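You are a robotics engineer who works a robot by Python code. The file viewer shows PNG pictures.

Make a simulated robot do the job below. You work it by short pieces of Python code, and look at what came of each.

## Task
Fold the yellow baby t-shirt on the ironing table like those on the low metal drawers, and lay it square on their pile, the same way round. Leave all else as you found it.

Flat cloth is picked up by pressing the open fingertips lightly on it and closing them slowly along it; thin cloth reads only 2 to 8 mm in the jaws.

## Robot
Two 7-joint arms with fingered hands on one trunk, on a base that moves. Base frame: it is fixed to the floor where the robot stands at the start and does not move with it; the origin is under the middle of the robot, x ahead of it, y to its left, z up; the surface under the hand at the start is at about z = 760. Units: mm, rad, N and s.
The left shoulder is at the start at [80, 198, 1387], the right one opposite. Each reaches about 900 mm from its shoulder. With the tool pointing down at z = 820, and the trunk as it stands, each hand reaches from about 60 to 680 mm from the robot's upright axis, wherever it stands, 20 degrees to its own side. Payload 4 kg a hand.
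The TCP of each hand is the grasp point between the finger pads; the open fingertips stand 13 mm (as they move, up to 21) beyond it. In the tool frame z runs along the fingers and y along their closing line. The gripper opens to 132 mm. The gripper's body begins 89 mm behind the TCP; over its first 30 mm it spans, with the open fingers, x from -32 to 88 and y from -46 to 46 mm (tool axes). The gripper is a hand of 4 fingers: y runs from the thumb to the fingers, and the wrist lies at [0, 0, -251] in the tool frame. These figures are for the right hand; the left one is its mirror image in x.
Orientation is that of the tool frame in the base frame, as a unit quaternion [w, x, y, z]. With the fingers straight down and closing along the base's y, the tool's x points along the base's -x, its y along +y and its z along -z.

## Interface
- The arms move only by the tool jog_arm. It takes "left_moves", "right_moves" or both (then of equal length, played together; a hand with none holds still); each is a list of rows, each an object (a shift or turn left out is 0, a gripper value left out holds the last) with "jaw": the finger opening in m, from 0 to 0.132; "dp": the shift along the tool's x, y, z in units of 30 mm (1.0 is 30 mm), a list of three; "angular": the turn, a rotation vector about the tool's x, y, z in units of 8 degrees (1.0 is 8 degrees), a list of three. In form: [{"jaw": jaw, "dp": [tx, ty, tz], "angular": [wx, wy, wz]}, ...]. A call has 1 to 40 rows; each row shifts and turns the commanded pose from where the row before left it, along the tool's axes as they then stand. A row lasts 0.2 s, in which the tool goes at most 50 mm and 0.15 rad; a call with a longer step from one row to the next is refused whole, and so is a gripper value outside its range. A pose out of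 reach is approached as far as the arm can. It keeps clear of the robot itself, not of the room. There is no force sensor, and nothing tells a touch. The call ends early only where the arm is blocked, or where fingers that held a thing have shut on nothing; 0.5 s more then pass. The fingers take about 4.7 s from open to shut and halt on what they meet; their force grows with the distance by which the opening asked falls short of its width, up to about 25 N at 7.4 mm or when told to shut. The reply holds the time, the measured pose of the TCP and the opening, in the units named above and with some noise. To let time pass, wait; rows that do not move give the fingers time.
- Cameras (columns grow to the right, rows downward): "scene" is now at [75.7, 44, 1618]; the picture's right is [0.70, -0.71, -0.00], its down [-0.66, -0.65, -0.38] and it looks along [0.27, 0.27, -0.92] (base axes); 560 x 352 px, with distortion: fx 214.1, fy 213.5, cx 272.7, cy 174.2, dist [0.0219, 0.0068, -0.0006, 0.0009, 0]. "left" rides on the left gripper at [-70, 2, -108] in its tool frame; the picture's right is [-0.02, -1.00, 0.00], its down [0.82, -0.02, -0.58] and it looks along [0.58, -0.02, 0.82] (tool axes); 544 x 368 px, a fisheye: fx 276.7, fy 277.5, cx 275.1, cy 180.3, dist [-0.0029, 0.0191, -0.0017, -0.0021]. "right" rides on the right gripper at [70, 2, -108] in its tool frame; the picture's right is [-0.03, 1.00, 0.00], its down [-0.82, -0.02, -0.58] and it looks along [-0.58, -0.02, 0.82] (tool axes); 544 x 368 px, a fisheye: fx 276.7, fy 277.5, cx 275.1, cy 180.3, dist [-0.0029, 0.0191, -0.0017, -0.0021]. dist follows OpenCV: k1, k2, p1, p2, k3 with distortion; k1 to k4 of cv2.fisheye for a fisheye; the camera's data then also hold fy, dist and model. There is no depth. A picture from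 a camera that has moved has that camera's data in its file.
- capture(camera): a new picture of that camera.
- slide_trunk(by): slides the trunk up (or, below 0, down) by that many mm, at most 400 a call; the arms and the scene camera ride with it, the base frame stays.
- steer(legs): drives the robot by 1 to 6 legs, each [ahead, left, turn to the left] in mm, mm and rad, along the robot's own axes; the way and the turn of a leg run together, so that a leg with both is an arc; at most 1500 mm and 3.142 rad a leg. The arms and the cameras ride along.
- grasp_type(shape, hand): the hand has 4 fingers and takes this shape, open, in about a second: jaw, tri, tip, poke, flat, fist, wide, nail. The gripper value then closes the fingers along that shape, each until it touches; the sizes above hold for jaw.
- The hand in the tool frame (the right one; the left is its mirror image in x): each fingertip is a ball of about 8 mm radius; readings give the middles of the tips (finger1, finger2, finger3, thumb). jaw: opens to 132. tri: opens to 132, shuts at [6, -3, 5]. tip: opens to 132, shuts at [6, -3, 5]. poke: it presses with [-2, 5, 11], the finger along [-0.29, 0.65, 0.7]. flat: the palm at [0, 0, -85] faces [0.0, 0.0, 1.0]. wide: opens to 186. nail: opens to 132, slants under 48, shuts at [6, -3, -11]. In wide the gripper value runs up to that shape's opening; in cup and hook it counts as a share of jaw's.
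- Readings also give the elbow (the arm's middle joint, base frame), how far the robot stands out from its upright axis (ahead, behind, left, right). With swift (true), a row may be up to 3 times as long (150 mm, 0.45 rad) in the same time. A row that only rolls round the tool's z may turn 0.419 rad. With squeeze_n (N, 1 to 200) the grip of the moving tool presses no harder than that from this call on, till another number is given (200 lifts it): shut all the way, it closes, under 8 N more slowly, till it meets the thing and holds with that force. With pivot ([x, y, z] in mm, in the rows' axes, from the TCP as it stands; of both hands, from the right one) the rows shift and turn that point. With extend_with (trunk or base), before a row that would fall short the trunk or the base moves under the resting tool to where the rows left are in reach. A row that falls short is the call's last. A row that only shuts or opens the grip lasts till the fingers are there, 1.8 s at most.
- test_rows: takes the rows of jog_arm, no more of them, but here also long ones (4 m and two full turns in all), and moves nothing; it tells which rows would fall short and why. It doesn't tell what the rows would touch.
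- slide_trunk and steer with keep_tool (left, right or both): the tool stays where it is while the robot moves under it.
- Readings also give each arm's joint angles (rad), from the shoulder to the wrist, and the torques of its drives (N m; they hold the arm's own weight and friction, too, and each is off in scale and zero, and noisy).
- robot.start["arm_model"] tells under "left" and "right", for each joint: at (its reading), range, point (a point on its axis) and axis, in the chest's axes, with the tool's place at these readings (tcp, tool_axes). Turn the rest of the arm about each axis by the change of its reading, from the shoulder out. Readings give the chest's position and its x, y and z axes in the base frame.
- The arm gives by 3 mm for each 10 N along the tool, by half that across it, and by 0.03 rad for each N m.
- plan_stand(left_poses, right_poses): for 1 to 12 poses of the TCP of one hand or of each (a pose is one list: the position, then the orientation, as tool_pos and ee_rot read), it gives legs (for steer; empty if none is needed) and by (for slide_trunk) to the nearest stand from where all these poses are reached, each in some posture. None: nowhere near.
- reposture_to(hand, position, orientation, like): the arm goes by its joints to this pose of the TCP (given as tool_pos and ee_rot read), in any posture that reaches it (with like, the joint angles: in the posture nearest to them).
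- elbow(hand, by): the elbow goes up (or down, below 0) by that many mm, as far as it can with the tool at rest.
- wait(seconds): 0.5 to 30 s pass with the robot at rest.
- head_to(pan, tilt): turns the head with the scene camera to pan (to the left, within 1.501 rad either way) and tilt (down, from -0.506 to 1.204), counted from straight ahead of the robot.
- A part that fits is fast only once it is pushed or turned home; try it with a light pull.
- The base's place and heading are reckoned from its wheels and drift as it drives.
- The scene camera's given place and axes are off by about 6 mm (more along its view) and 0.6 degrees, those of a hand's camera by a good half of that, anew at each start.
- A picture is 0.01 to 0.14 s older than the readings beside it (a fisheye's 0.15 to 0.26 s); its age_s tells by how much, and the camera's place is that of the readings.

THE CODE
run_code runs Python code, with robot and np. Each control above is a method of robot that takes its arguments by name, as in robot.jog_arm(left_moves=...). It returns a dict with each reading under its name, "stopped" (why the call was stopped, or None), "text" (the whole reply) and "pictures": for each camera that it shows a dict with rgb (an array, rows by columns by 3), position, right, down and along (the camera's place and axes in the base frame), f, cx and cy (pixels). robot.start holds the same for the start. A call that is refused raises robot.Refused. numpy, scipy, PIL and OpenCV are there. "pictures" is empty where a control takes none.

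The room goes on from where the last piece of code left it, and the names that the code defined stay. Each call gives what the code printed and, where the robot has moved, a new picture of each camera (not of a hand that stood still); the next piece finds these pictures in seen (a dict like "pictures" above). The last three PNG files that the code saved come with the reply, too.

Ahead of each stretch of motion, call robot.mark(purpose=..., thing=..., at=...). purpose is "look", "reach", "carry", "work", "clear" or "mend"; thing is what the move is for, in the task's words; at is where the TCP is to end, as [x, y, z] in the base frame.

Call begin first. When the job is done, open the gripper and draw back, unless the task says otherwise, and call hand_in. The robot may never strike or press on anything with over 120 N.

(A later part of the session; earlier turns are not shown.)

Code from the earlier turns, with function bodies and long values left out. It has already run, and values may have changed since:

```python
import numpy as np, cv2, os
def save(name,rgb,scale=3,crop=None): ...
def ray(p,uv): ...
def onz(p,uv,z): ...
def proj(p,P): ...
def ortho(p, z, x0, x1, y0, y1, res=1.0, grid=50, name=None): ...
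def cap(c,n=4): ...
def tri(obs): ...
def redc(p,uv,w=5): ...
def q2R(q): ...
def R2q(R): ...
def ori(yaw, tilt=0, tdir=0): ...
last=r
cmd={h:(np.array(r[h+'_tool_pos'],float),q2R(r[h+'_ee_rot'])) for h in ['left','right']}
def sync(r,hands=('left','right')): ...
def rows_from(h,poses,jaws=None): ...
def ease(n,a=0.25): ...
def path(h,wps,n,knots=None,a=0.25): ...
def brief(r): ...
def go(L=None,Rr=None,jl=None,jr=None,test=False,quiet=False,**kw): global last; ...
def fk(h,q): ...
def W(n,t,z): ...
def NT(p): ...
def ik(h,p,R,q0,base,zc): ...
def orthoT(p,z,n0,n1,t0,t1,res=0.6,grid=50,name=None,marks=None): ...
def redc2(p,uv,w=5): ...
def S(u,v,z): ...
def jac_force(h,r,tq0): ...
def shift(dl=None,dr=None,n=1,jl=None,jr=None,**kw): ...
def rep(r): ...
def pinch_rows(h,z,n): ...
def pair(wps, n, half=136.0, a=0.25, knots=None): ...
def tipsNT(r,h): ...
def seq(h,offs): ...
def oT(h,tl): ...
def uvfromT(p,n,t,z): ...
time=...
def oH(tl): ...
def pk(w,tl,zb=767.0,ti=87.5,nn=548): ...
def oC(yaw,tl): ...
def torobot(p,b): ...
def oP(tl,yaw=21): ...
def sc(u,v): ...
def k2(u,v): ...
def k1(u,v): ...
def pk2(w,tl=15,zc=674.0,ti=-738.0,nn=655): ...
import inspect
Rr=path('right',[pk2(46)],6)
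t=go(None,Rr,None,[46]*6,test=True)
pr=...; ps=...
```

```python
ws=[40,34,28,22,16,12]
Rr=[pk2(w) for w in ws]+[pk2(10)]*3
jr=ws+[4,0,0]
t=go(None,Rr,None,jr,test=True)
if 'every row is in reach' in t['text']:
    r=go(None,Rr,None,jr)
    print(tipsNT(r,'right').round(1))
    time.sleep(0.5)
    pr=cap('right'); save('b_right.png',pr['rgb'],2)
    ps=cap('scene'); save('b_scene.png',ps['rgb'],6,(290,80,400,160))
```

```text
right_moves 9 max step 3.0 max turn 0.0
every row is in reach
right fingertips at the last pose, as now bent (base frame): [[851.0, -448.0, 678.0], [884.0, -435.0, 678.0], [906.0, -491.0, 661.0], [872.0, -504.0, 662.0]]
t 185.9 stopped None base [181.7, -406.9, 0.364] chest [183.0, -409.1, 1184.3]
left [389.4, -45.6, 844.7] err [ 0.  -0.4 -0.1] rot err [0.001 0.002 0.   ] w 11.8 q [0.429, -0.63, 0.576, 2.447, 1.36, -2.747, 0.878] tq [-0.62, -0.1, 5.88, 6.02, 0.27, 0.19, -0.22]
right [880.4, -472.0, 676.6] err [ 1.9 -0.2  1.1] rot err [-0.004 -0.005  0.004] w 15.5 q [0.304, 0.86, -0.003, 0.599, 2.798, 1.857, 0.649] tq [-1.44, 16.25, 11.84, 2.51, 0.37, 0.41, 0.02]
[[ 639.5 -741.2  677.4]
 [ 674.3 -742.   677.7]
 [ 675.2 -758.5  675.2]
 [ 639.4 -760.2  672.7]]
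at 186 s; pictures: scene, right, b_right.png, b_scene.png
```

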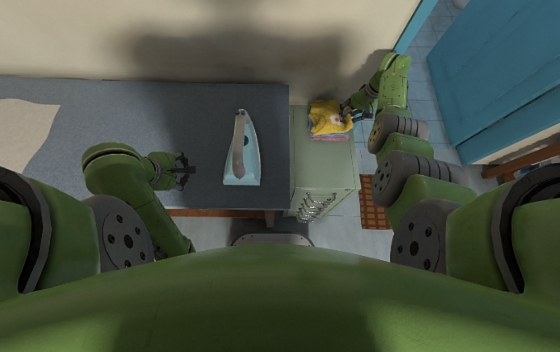

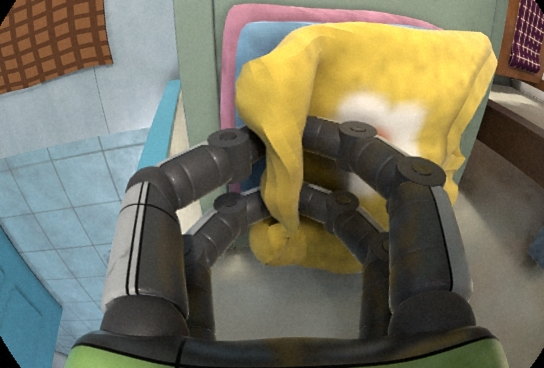

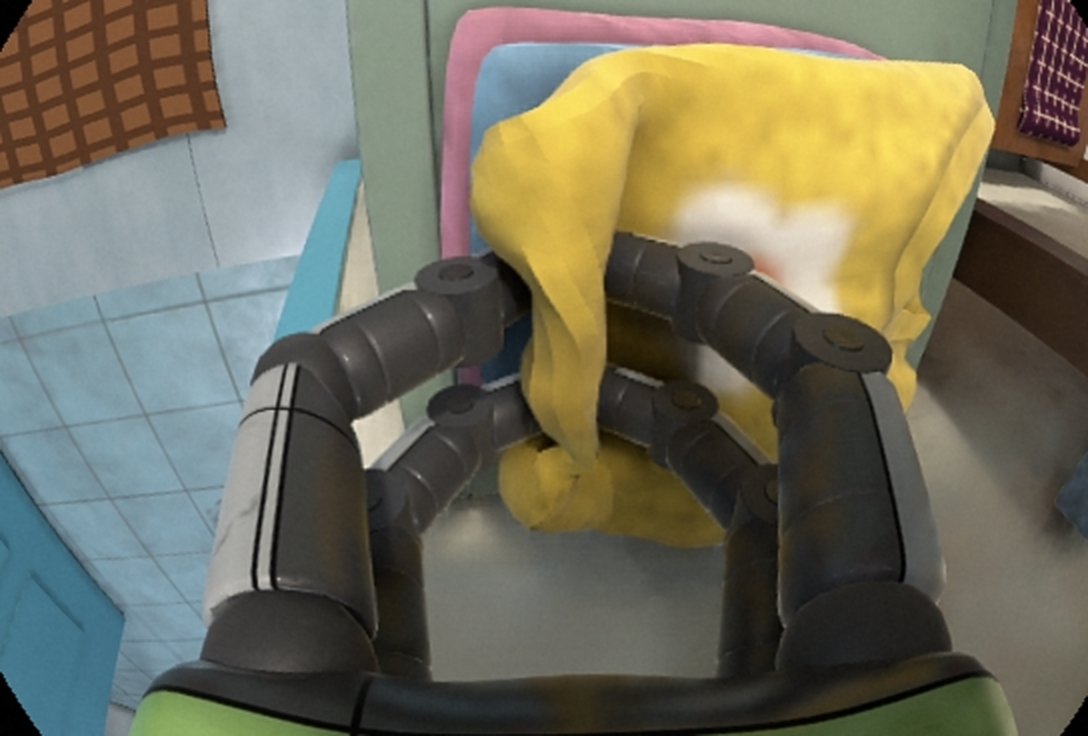

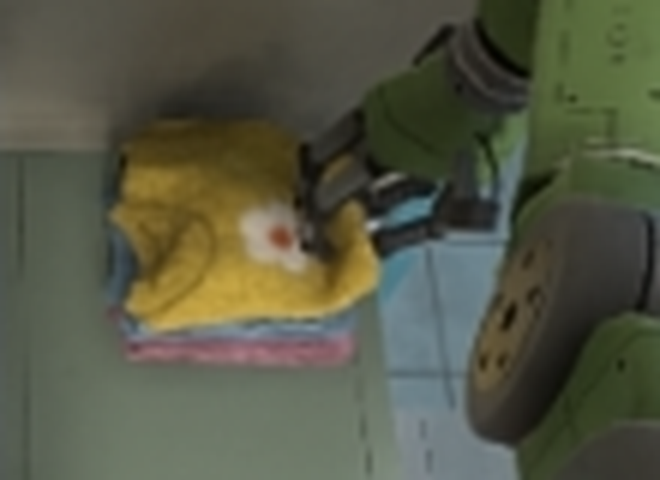

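```python
bx=np.array([181.7,-406.9,0]); print(NT(bx))
endp=W(26+470,-445-215,903)
robot.mark(purpose="mend",thing="yellow baby t-shirt",at=[float(x) for x in endp])
R1=path('right',[(W(652,-738,735),oP(12)),(W(640,-705,815),oP(6)),(W(610,-680,875),ori(30,0,0))],16)
t=go(None,R1,None,[0]*16,test=True)
if 'every row is in reach' in t['text']:
    r=go(None,R1,None,[0]*16)
    time.sleep(0.5)
    pr=cap('right'); save('b_right.png',pr['rgb'],2)
    ps=cap('scene'); save('b_scene.png',ps['rgb'],5,(280,50,420,190))
    pl=cap('left'); save('b_left.png',pl['rgb'],2)
```

```text
[  26.14126647 -444.85855526]
right_moves 16 max step 17.9 max turn 0.047
every row is in reach
right fingertips at the last pose, as now bent (base frame): [[790.0, -418.0, 872.0], [822.0, -402.0, 872.0], [830.0, -416.0, 873.0], [800.0, -436.0, 872.0]]
t 189.7 stopped None base [181.7, -406.9, 0.364] chest [183.1, -408.6, 1186.9]
left [389.5, -45.2, 844.5] err [ 0.1  0.  -0.3] rot err [0. 0. 0.] w 11.8 q [0.429, -0.602, 0.529, 2.468, 1.368, -2.756, 0.885] tq [-0.55, 0.34, 5.52, 6.06, 0.27, 0.22, -0.23]
right [811.6, -419.4, 873.9] err [ 0.6  1.1 -1.1] rot err [-0.004 -0.001 -0.002] w 14.1 q [0.066, 0.278, 1.038, 0.735, 1.894, 2.805, 0.098] tq [-0.82, 15.96, 15.29, 3.25, -0.09, 0.3, 0.01]
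at 191 s; pictures: scene, right, b_right.png, b_scene.png, b_left.png
```

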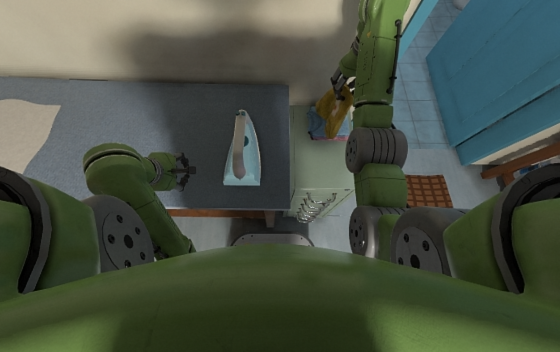

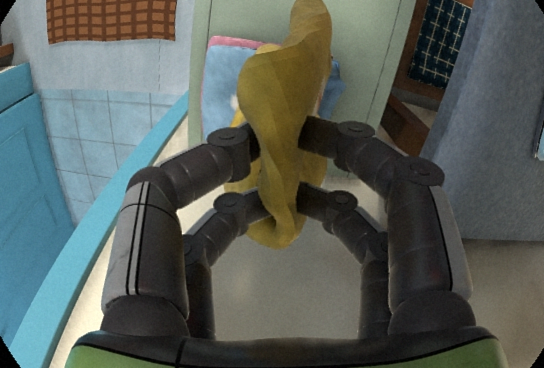

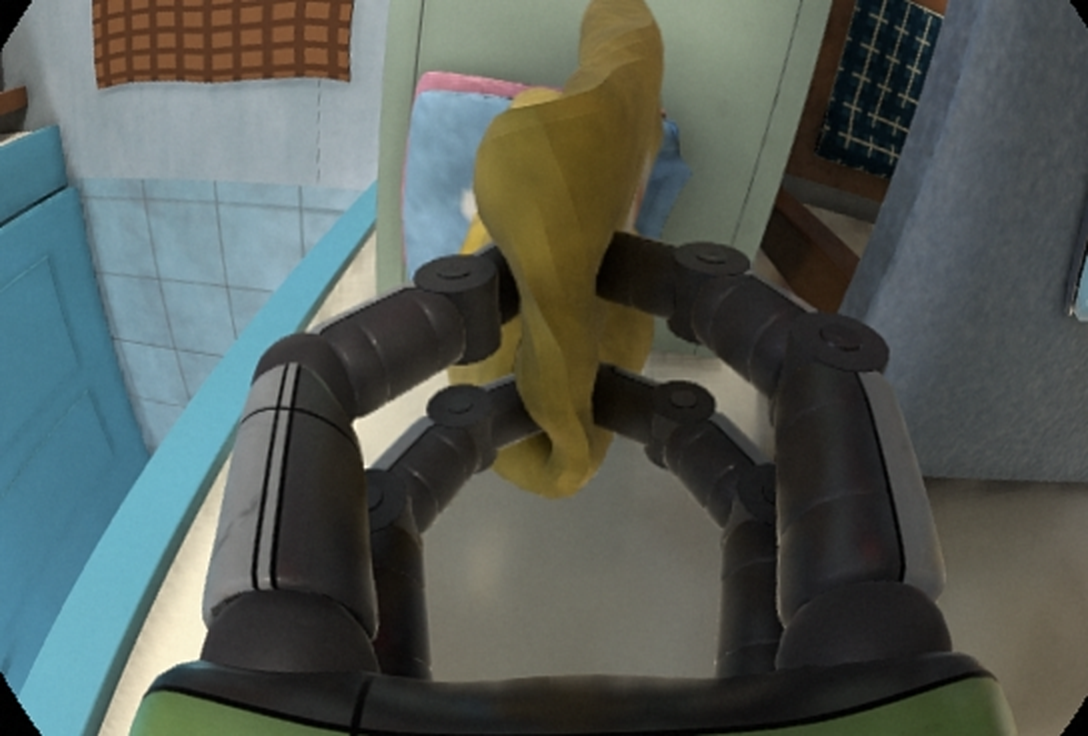

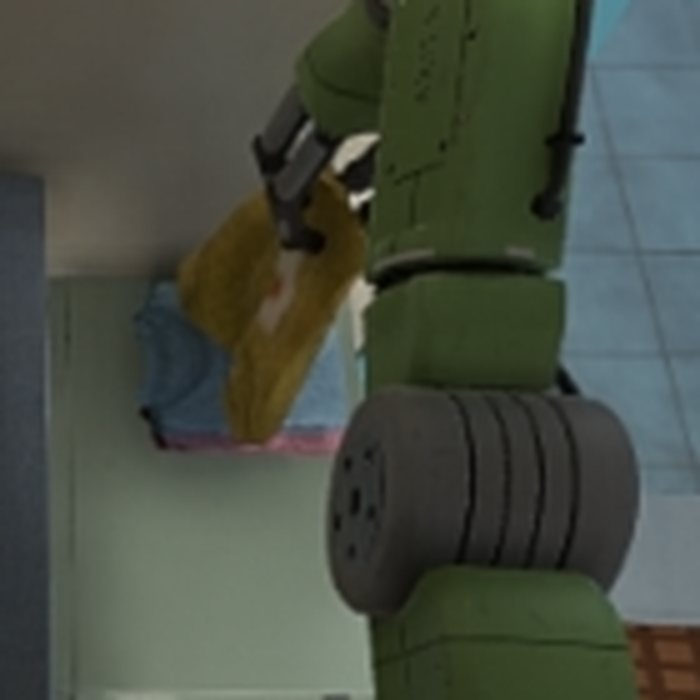

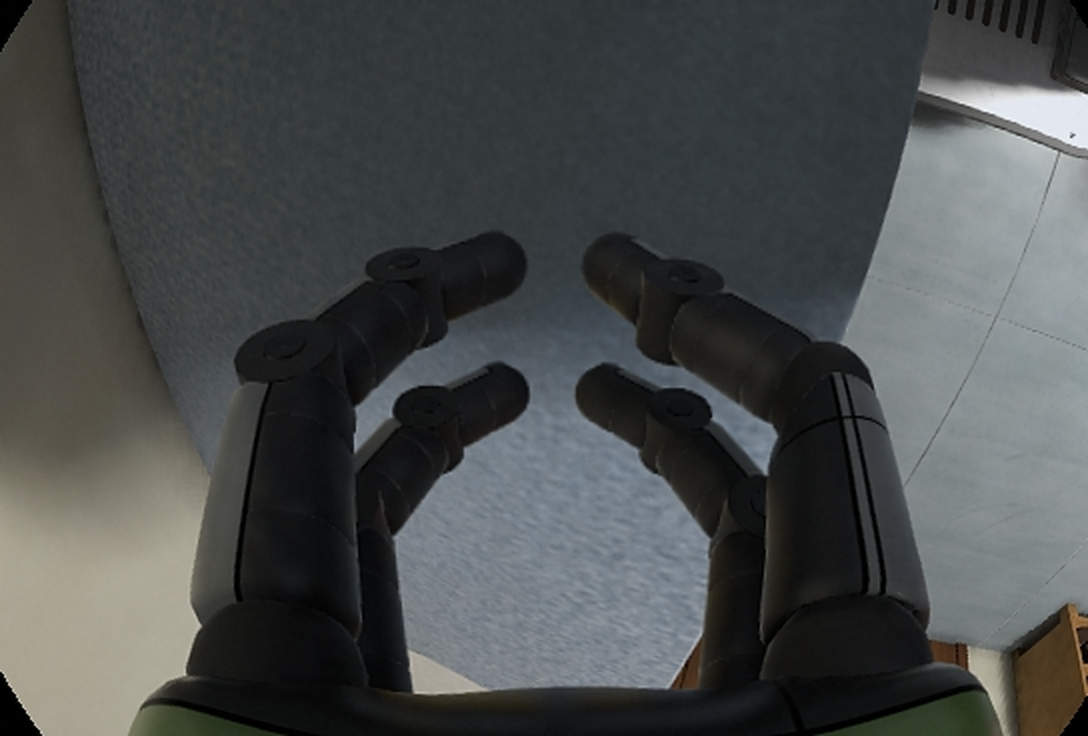

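```python
R2=path('right',[(W(540,-672,892),ori(110,-5,20.7)),(W(496,-655,903),ori(190,-12,20.7))],28,a=0.15)
t=go(None,R2,None,[0]*28,test=True)
if 'every row is in reach' in t['text']:
    r=go(None,R2,None,[0]*28)
    if np.linalg.norm(np.array(r['right_tool_pos'])-cmd['right'][0])<8:
        r=robot.slide_trunk(by=203); last=r; sync(r); brief(r)
    time.sleep(0.3)
    ps=cap('scene'); save('b_scene.png',ps['rgb'],2)
    pr=cap('right'); save('b_right.png',pr['rgb'],2)
```

```text
right_moves 28 max step 6.7 max turn 0.115
every row is in reach
right fingertips at the last pose, as now bent (base frame): [[715.0, -444.0, 904.0], [681.0, -449.0, 895.0], [678.0, -434.0, 897.0], [713.0, -424.0, 904.0]]
t 197.2 stopped None base [181.7, -406.9, 0.364] chest [182.3, -408.8, 1183.6]
left [389.5, -45.2, 844.5] err [ 0.1  0.  -0.3] rot err [0. 0. 0.] w 11.8 q [0.428, -0.63, 0.581, 2.442, 1.365, -2.754, 0.885] tq [-0.6, -0.09, 5.92, 6.04, 0.29, 0.15, -0.22]
right [696.3, -436.9, 902.4] err [ 0.8  0.5 -0.6] rot err [-0.005  0.003  0.002] w 13.3 q [0.028, -0.567, 1.642, 1.143, 1.997, 2.697, -2.559] tq [-1.07, 5.89, 15.66, 3.71, 0.02, 0.14, 0.01]
t 200.4 stopped None base [181.7, -406.9, 0.364] chest [182.4, -408.8, 1385.7]
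left [389.7, -45.5, 1046.8] err [0. 0. 0.] rot err [0. 0. 0.] w 11.8 q [0.426, -0.641, 0.595, 2.435, 1.353, -2.742, 0.874] tq [-0.69, -0.53, 6.13, 5.73, 0.37, 0.11, -0.18]
right [696.0, -437.0, 1104.2] err [0. 0. 0.] rot err [0. 0. 0.] w 13.3 q [0.028, -0.565, 1.635, 1.152, 1.991, 2.704, -2.562] tq [-0.72, 5.92, 15.16, 3.53, -0.03, 0.15, -0.07]
at 201 s; pictures: scene, right, left, b_scene.png, b_right.png
```

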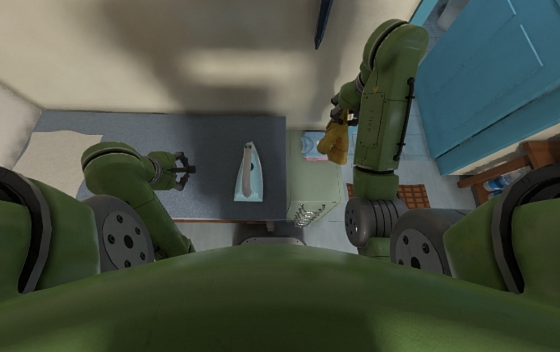

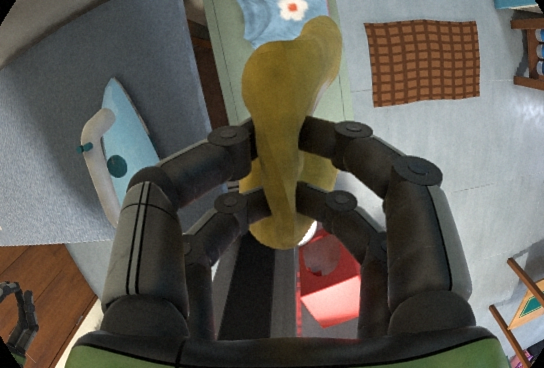

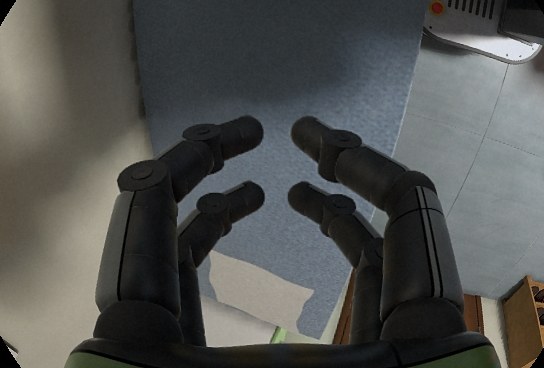

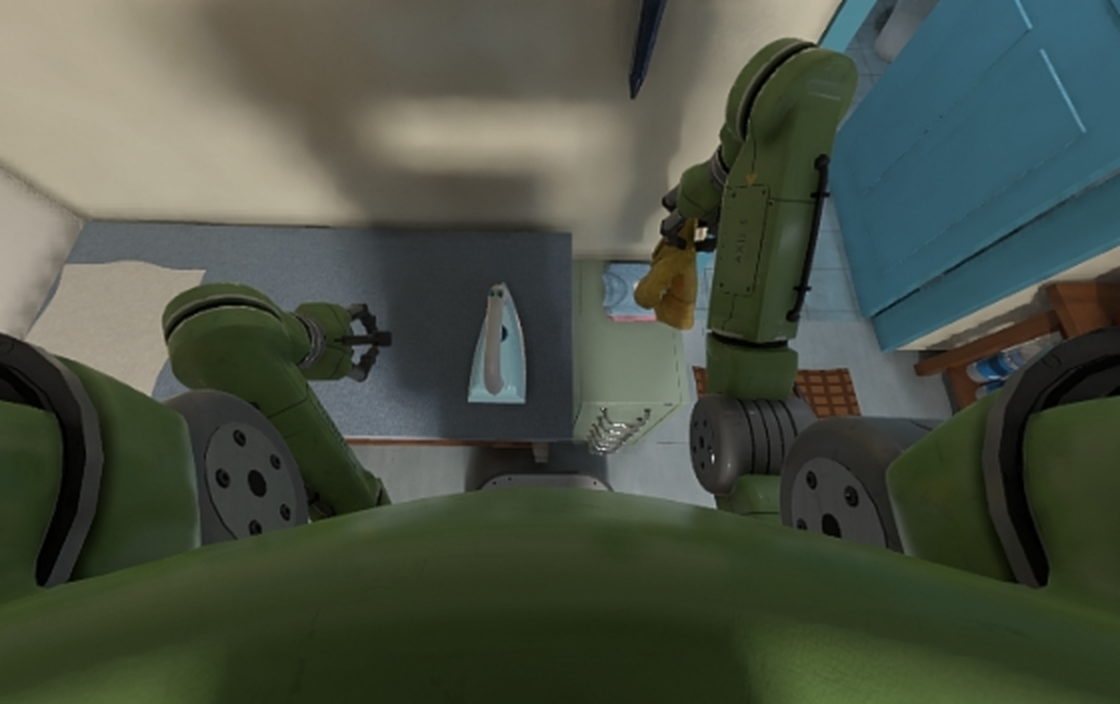

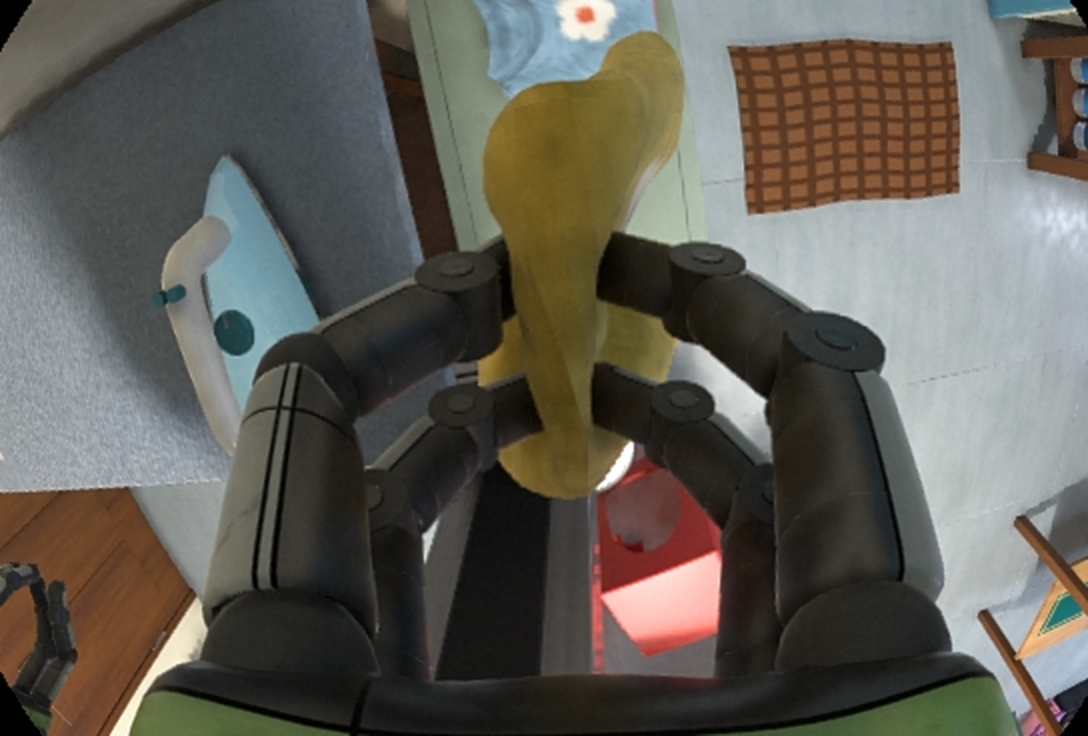

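```python
robot.mark(purpose="mend",thing="yellow baby t-shirt",at=[float(x) for x in W(496,-190,1104)])
r=robot.steer(legs=[[0,465,0]]); last=r; sync(r); brief(r)
print(NT(np.array(r['robot x, y, heading'])), r['text'][-300:])
time.sleep(0.3)
ps=cap('scene'); save('b_scene.png',ps['rgb'],2)
pl=cap('left'); save('b_left.png',pl['rgb'],2)
```

```text
t 203.9 stopped None base [17.8, 18.3, 0.357] chest [21.1, 17.4, 1385.7]
left [229.4, 380.7, 1048.0] err [0. 0. 0.] rot err [0. 0. 0.] w 11.8 q [0.428, -0.646, 0.604, 2.431, 1.358, -2.747, 0.876] tq [-0.61, 0.39, 5.86, 6.02, 0.18, 0.15, -0.2]
right [534.5, -11.7, 1104.7] err [0. 0. 0.] rot err [0. 0. 0.] w 13.3 q [0.026, -0.564, 1.639, 1.145, 1.988, 2.707, -2.564] tq [-0.87, 6.56, 14.9, 3.39, 0.07, 0.19, 0.01]
[23.11949339 10.82677354] 114.0, 1196.0]
trunk travel left (down, up): [-795.0, 45.0]
robot x, y, heading: [17.8, 18.3, 0.357]
stands out: [540.0, 280.0, 320.0, 280.0]
chest position: [21.1, 17.4, 1385.7]
chest axes: [[0.9367, 0.3502, -0.001], [-0.3502, 0.9367, 0.0016], [0.0014, -0.0012, 1.0]]
head pan, tilt: [-0.002, 1.199]
at 206 s; pictures: scene, right, left, b_scene.png, b_left.png
```

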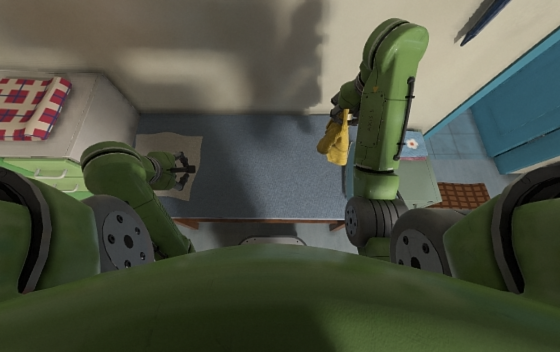

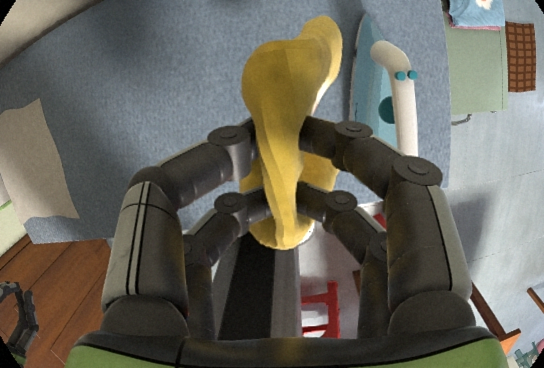

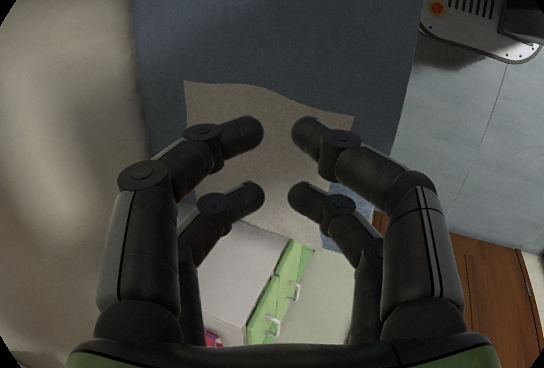

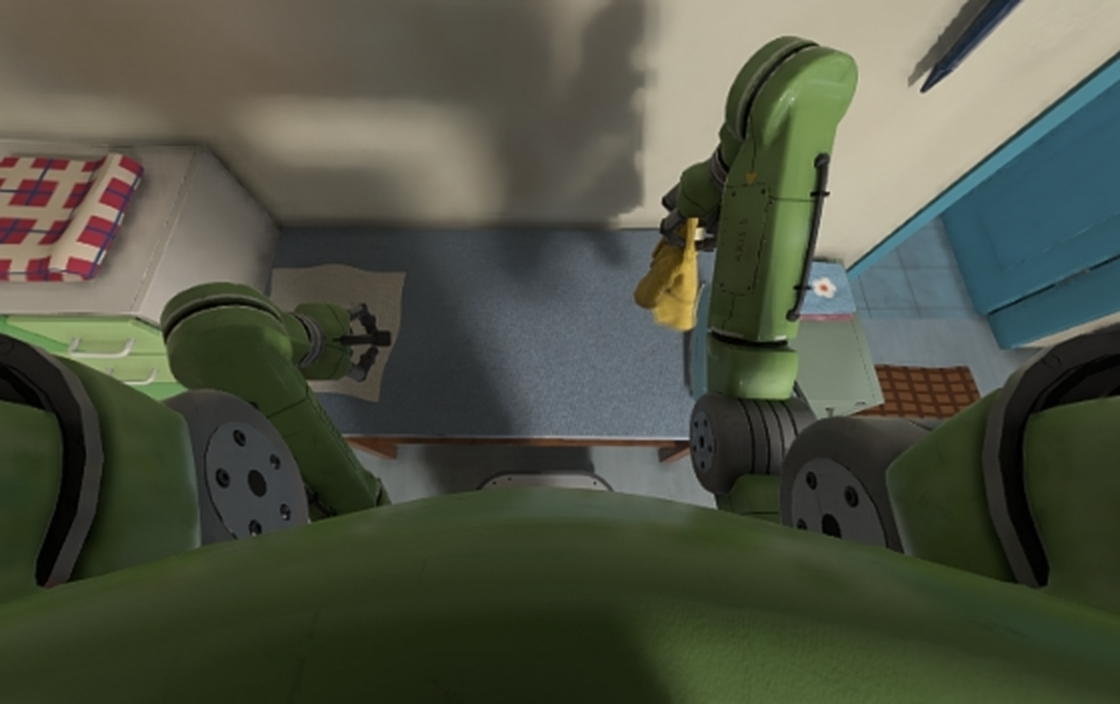

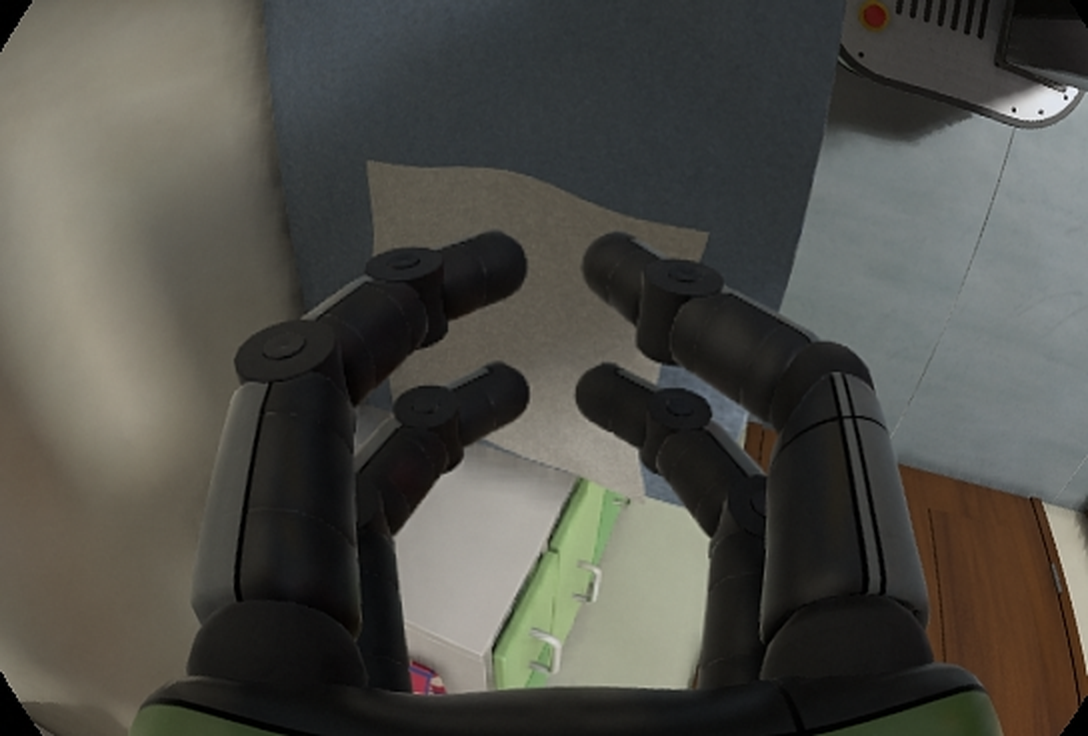

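```python
cmd0=dict(cmd)
for (tl0,tl1) in [(0,-10),(5,-15),(0,-20)]:
    A=path('right',[(W(490,0,1060),oH(0)),(W(490,200,960),oH(tl0))],18)
    cmd['right']=A[-1]
    B=path('right',[(W(492,185,915),oH(tl0)),(W(495,130,850),oH(tl1/2)),(W(498,60,808),oH(tl1*0.8)),(W(500,-10,790),oH(tl1))],20)
    cmd.update(cmd0)
    print(tl0,tl1); t=go(None,A+B,None,[0]*38,test=True)
```

```text
0 -10
right_moves 38 max step 30.8 max turn 0.036
every row is in reach
right fingertips at the last pose, as now bent (base frame): [[491.0, 164.0, 786.0], [457.0, 153.0, 785.0], [452.0, 168.0, 789.0], [488.0, 181.0, 789.0]]
5 -15
right_moves 38 max step 30.8 max turn 0.047
every row is in reach
right fingertips at the last pose, as now bent (base frame): [[491.0, 165.0, 786.0], [456.0, 154.0, 785.0], [452.0, 168.0, 790.0], [487.0, 182.0, 790.0]]
0 -20
right_moves 38 max step 30.8 max turn 0.038
right hand would fall short: row 35 (row 35: joint 3, 5 at its end (1 is at the shoulder); short by 14.0 mm and 0.035 rad; another posture of the arm reaches the last pose; with extend_with the robot looks for a place from which the rows are in reach)
right fingertips at the last pose, as now bent (base frame): [[491.0, 165.0, 785.0], [456.0, 155.0, 784.0], [452.0, 169.0, 790.0], [487.0, 182.0, 791.0]]
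at 207 s; pictures: scene
```

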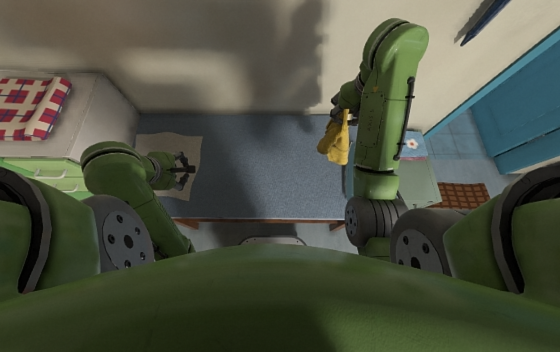

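```python
robot.mark(purpose="mend",thing="yellow baby t-shirt",at=[float(x) for x in W(500,-10,790)])
A=path('right',[(W(490,0,1060),oH(0)),(W(490,200,965),oH(3))],20)
r=go(None,A,None,[0]*20)
time.sleep(0.5)
ps=cap('scene'); save('b_scene.png',ps['rgb'],5,(130,60,330,230))
pr=cap('right'); save('b_right.png',pr['rgb'],2)
pl=cap('left'); save('b_left.png',pl['rgb'],2)
```

```text
t 211.6 stopped None base [17.7, 18.6, 0.357] chest [20.3, 21.5, 1385.6]
left [228.5, 383.6, 1047.3] err [-0.9  2.9 -0.7] rot err [-0.    -0.     0.002] w 11.8 q [0.428, -0.646, 0.606, 2.433, 1.358, -2.747, 0.878] tq [-0.79, -0.2, 6.07, 6.06, 0.27, 0.2, -0.2]
right [387.1, 360.4, 964.1] err [-0.6  0.1 -0.9] rot err [-0.002 -0.002  0.004] w 13.3 q [-0.808, 0.483, 0.696, 0.541, 2.33, 2.194, -1.494] tq [-0.83, 17.75, 16.08, 3.61, -0.04, 0.21, -0.1]
at 213 s; pictures: scene, right, b_scene.png, b_right.png, b_left.png
```

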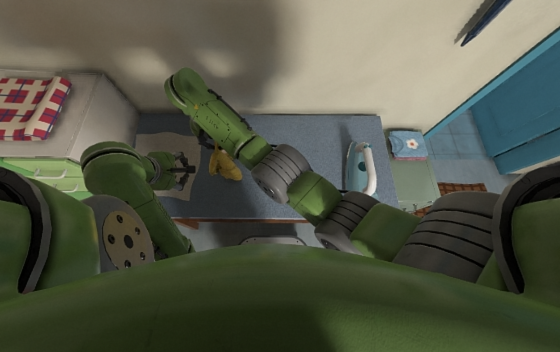

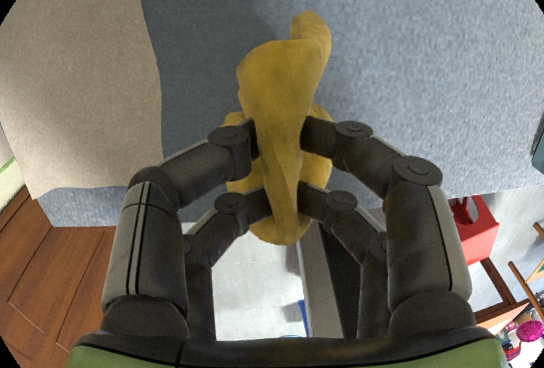

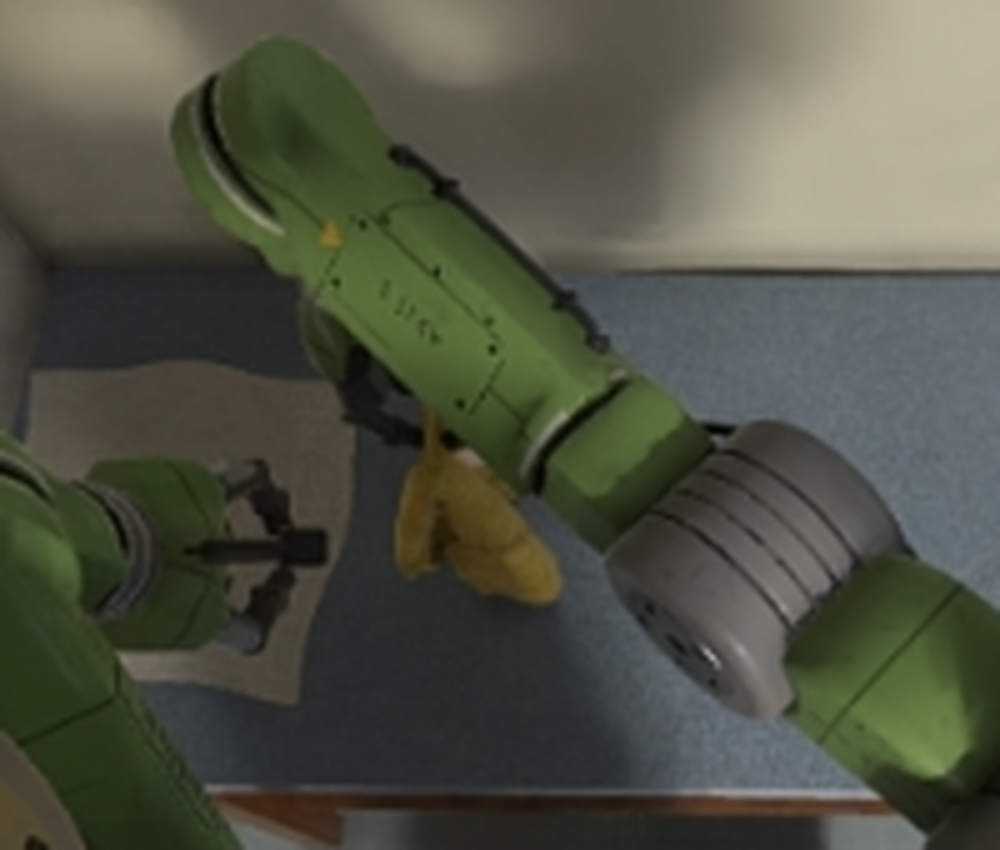

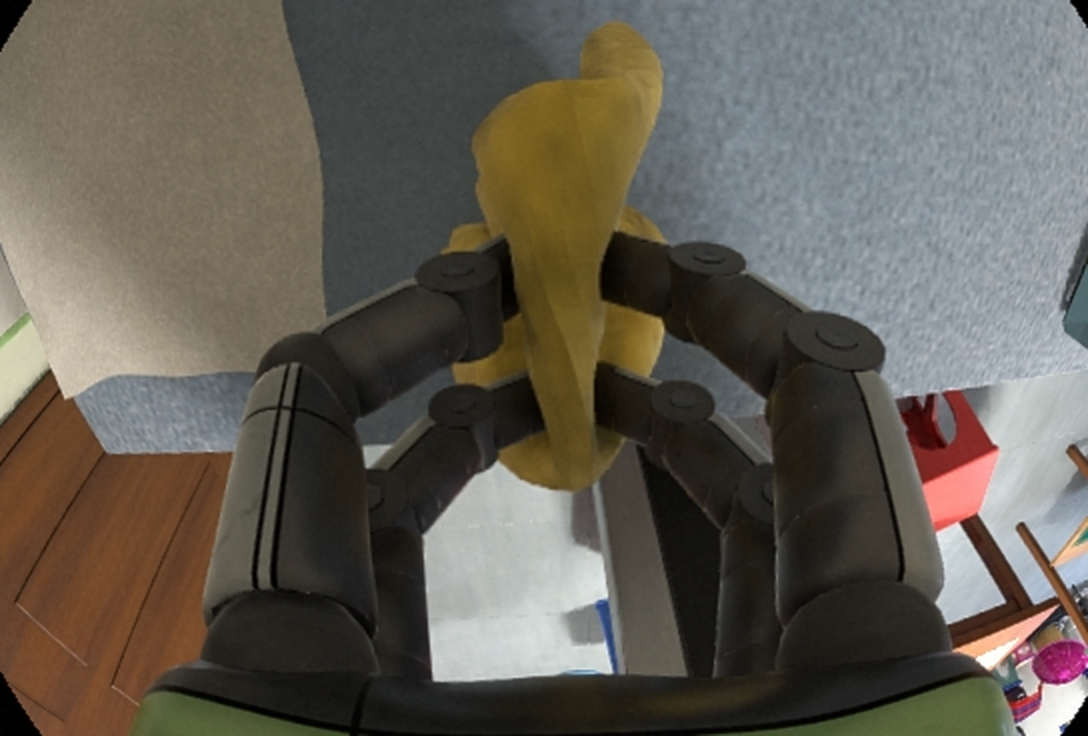

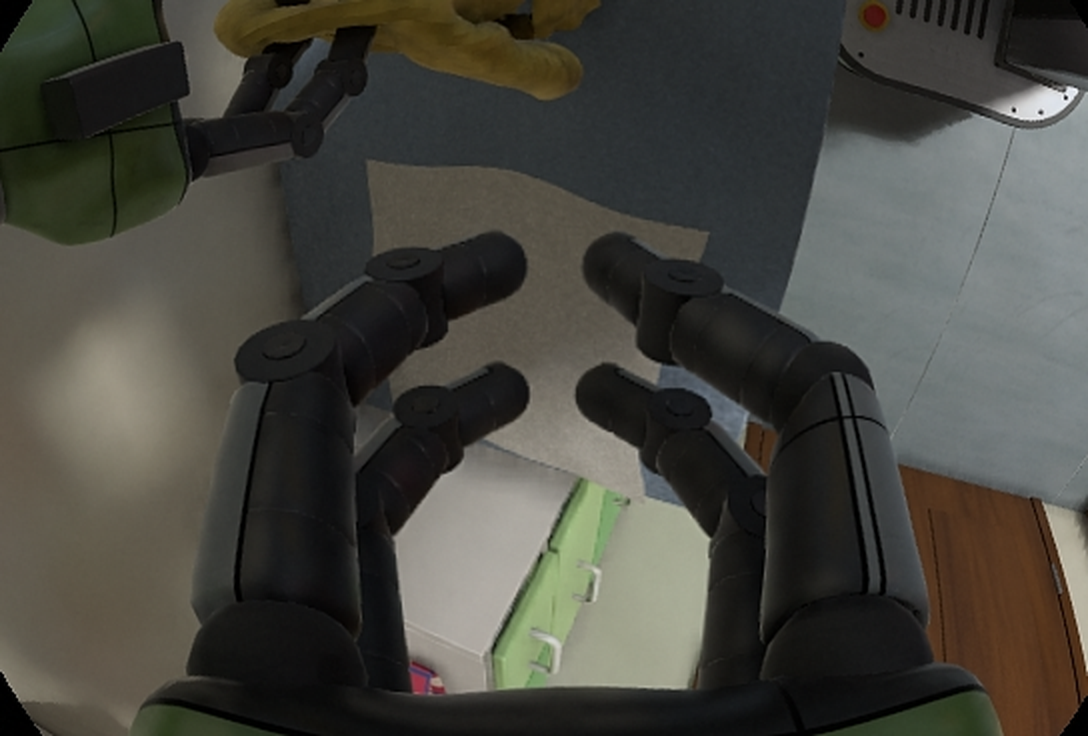

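```python
B=path('right',[(W(490,190,917),oH(2)),(W(492,130,895),oH(-3)),(W(495,70,853),oH(-8)),(W(498,20,812),oH(-13)),(W(500,-20,792),oH(-15))],26,a=0.15)
t=go(None,B,None,[0]*26,test=True)
if 'every row is in reach' in t['text']:
    r=go(None,B,None,[0]*26)
    time.sleep(0.5)
    ps=cap('scene'); save('b_scene.png',ps['rgb'],6,(180,100,340,220))
    pr=cap('right'); save('b_right.png',pr['rgb'],2)
    pl=cap('left'); save('b_left.png',pl['rgb'],2)
```

```text
right_moves 26 max step 15.4 max turn 0.018
every row is in reach
right fingertips at the last pose, as now bent (base frame): [[494.0, 155.0, 787.0], [460.0, 144.0, 786.0], [455.0, 159.0, 791.0], [491.0, 172.0, 792.0]]
t 219.3 stopped None base [17.7, 18.6, 0.357] chest [20.4, 20.1, 1383.9]
left [228.9, 382.9, 1047.6] err [-0.5  2.2 -0.4] rot err [-0.    -0.     0.002] w 11.8 q [0.428, -0.653, 0.623, 2.424, 1.367, -2.756, 0.887] tq [-0.62, -0.24, 5.99, 6.01, 0.29, 0.19, -0.23]
right [474.2, 157.5, 791.8] err [-0.6 -0.5 -0.2] rot err [-0.004 -0.002 -0.004] w 13.3 q [-0.258, -0.087, 0.614, 0.984, 2.862, 1.721, -1.808] tq [-0.7, 9.74, 13.17, 3.84, 0.23, 0.15, -0.01]
at 220 s; pictures: scene, right, b_scene.png, b_right.png, b_left.png
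```

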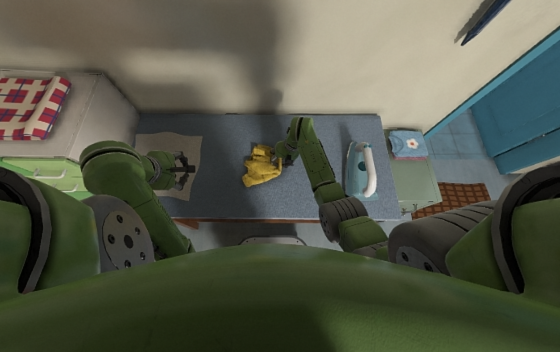

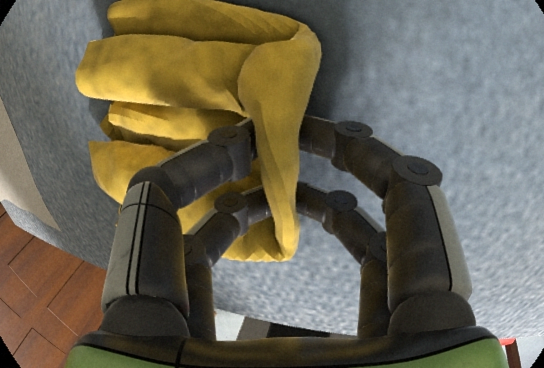

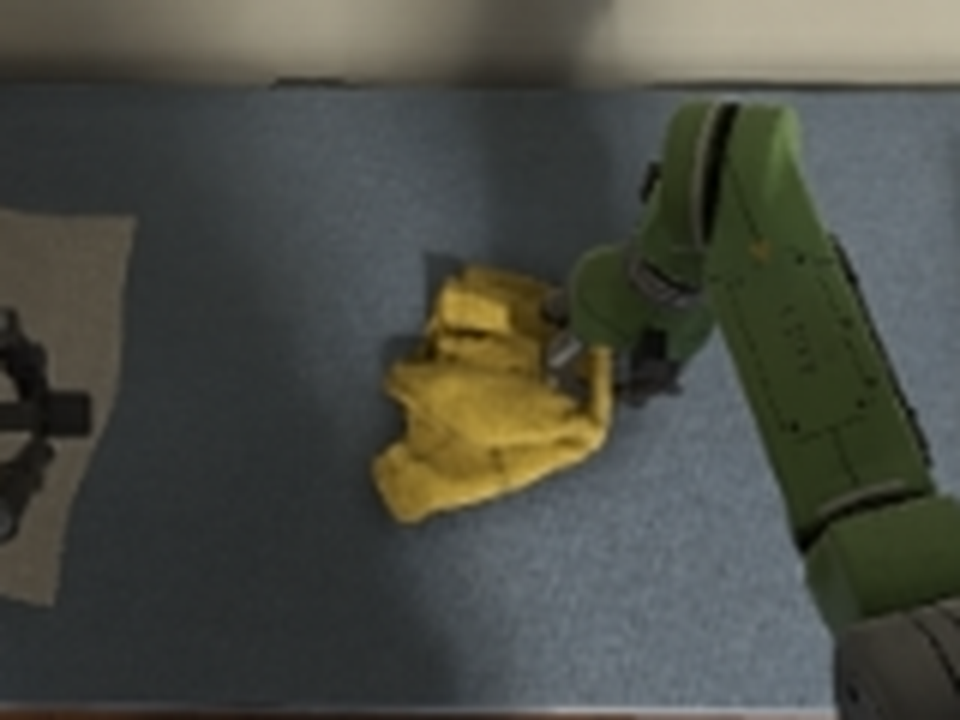

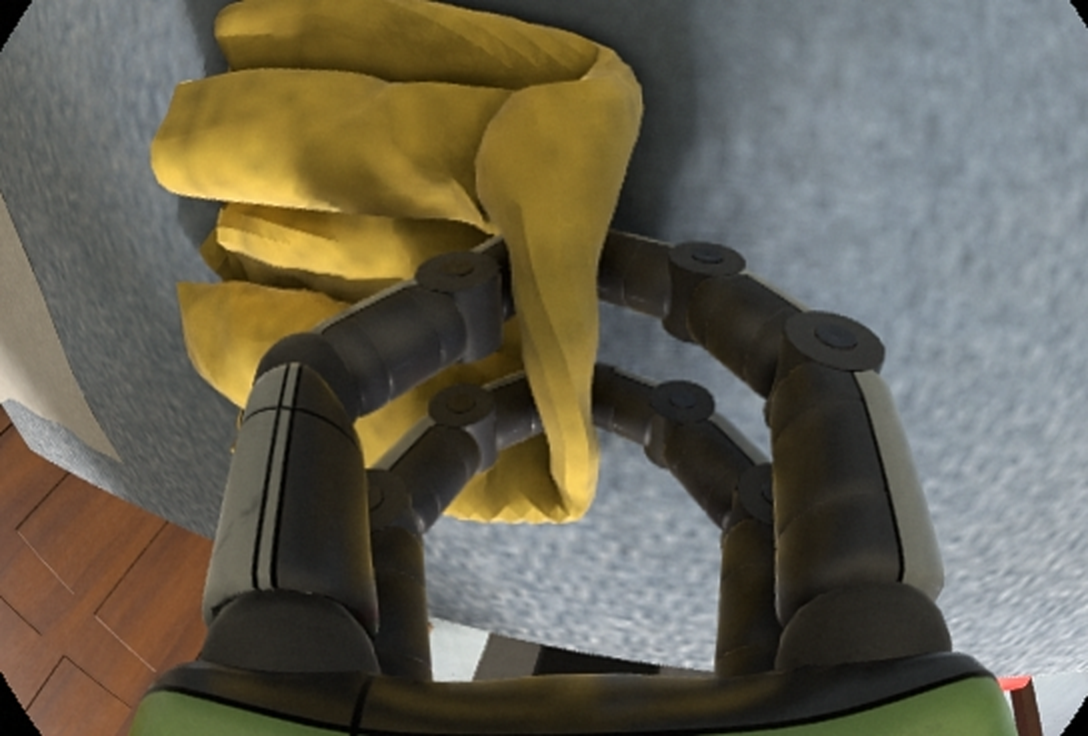

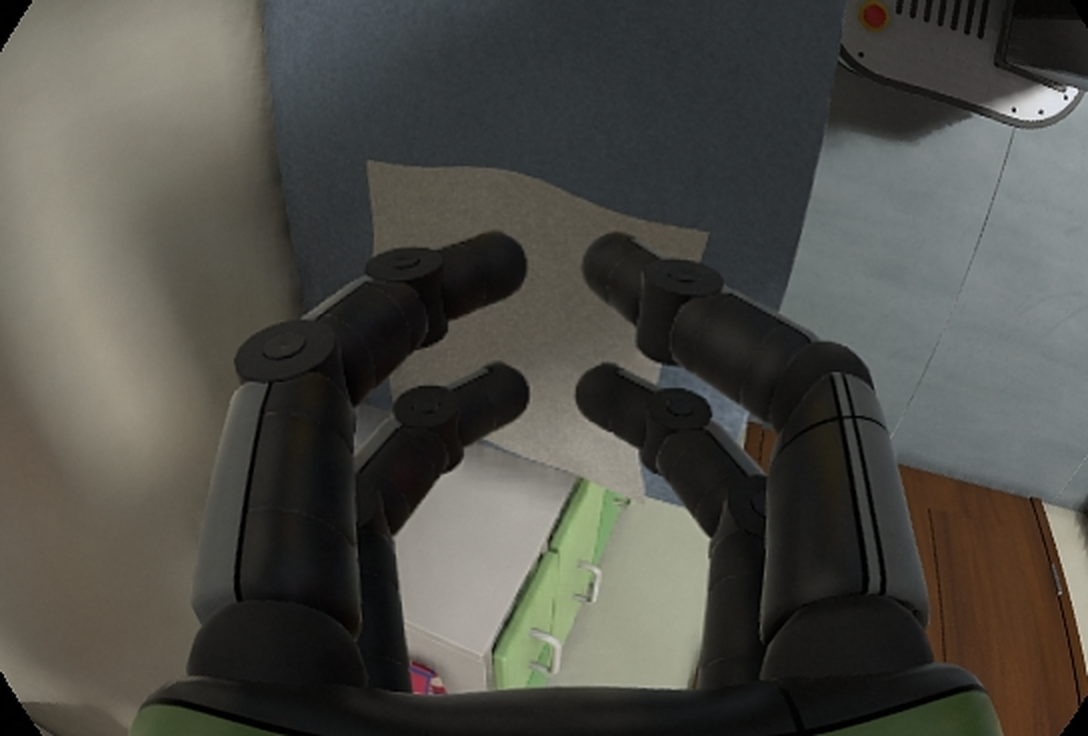

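```python
robot.mark(purpose="mend",thing="yellow baby t-shirt",at=[float(x) for x in W(470,-20,900)])
p0,R0=cmd['right']
Rr=[(p0+W(0,-d,dz),R0) for d,dz in [(3,-1),(6,-2),(9,-2),(12,-2),(16,-2),(22,-1),(30,1),(39,5)]]
jr=[14,20,26,32,38,44,48,50]
cmd0=dict(cmd); cmd['right']=Rr[-1]
U=path('right',[(W(495,-70,825),oH(-12)),(W(480,-40,890),oH(-12))],10,a=0.3)
cmd.update(cmd0)
Rr=Rr+U; jr=jr+[50]*10
t=go(None,Rr,None,jr,test=True)
if 'every row is in reach' in t['text']:
    r=go(None,Rr,None,jr)
    time.sleep(0.5)
    ps=cap('scene'); save('b_scene.png',ps['rgb'],6,(180,100,340,220))
    pr=cap('right'); save('b_right.png',pr['rgb'],2)
    _=orthoT(pr,775,340,640,-120,200,res=0.4,name='b_or.png')
```

```text
right_moves 18 max step 14.5 max turn 0.021
every row is in reach
right fingertips at the last pose, as now bent (base frame): [[482.0, 129.0, 886.0], [448.0, 118.0, 885.0], [443.0, 133.0, 889.0], [479.0, 146.0, 890.0]]
t 223.9 stopped None base [17.7, 18.6, 0.357] chest [20.2, 20.0, 1383.3]
left [228.8, 382.9, 1047.7] err [-0.6  2.2 -0.3] rot err [-0.    -0.     0.002] w 11.8 q [0.428, -0.654, 0.628, 2.423, 1.368, -2.759, 0.888] tq [-0.44, -0.58, 6.22, 5.73, 0.37, 0.1, -0.18]
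right [462.2, 132.3, 889.7] err [-1.   0.  -0.3] rot err [-0.    -0.002 -0.003] w 48.8 q [-0.255, -0.283, 0.876, 1.203, 2.601, 2.14, -1.965] tq [-0.54, 8.3, 13.23, 3.95, 0.24, 0.26, -0.05]
at 224 s; pictures: scene, right, b_scene.png, b_right.png, b_or.png
```

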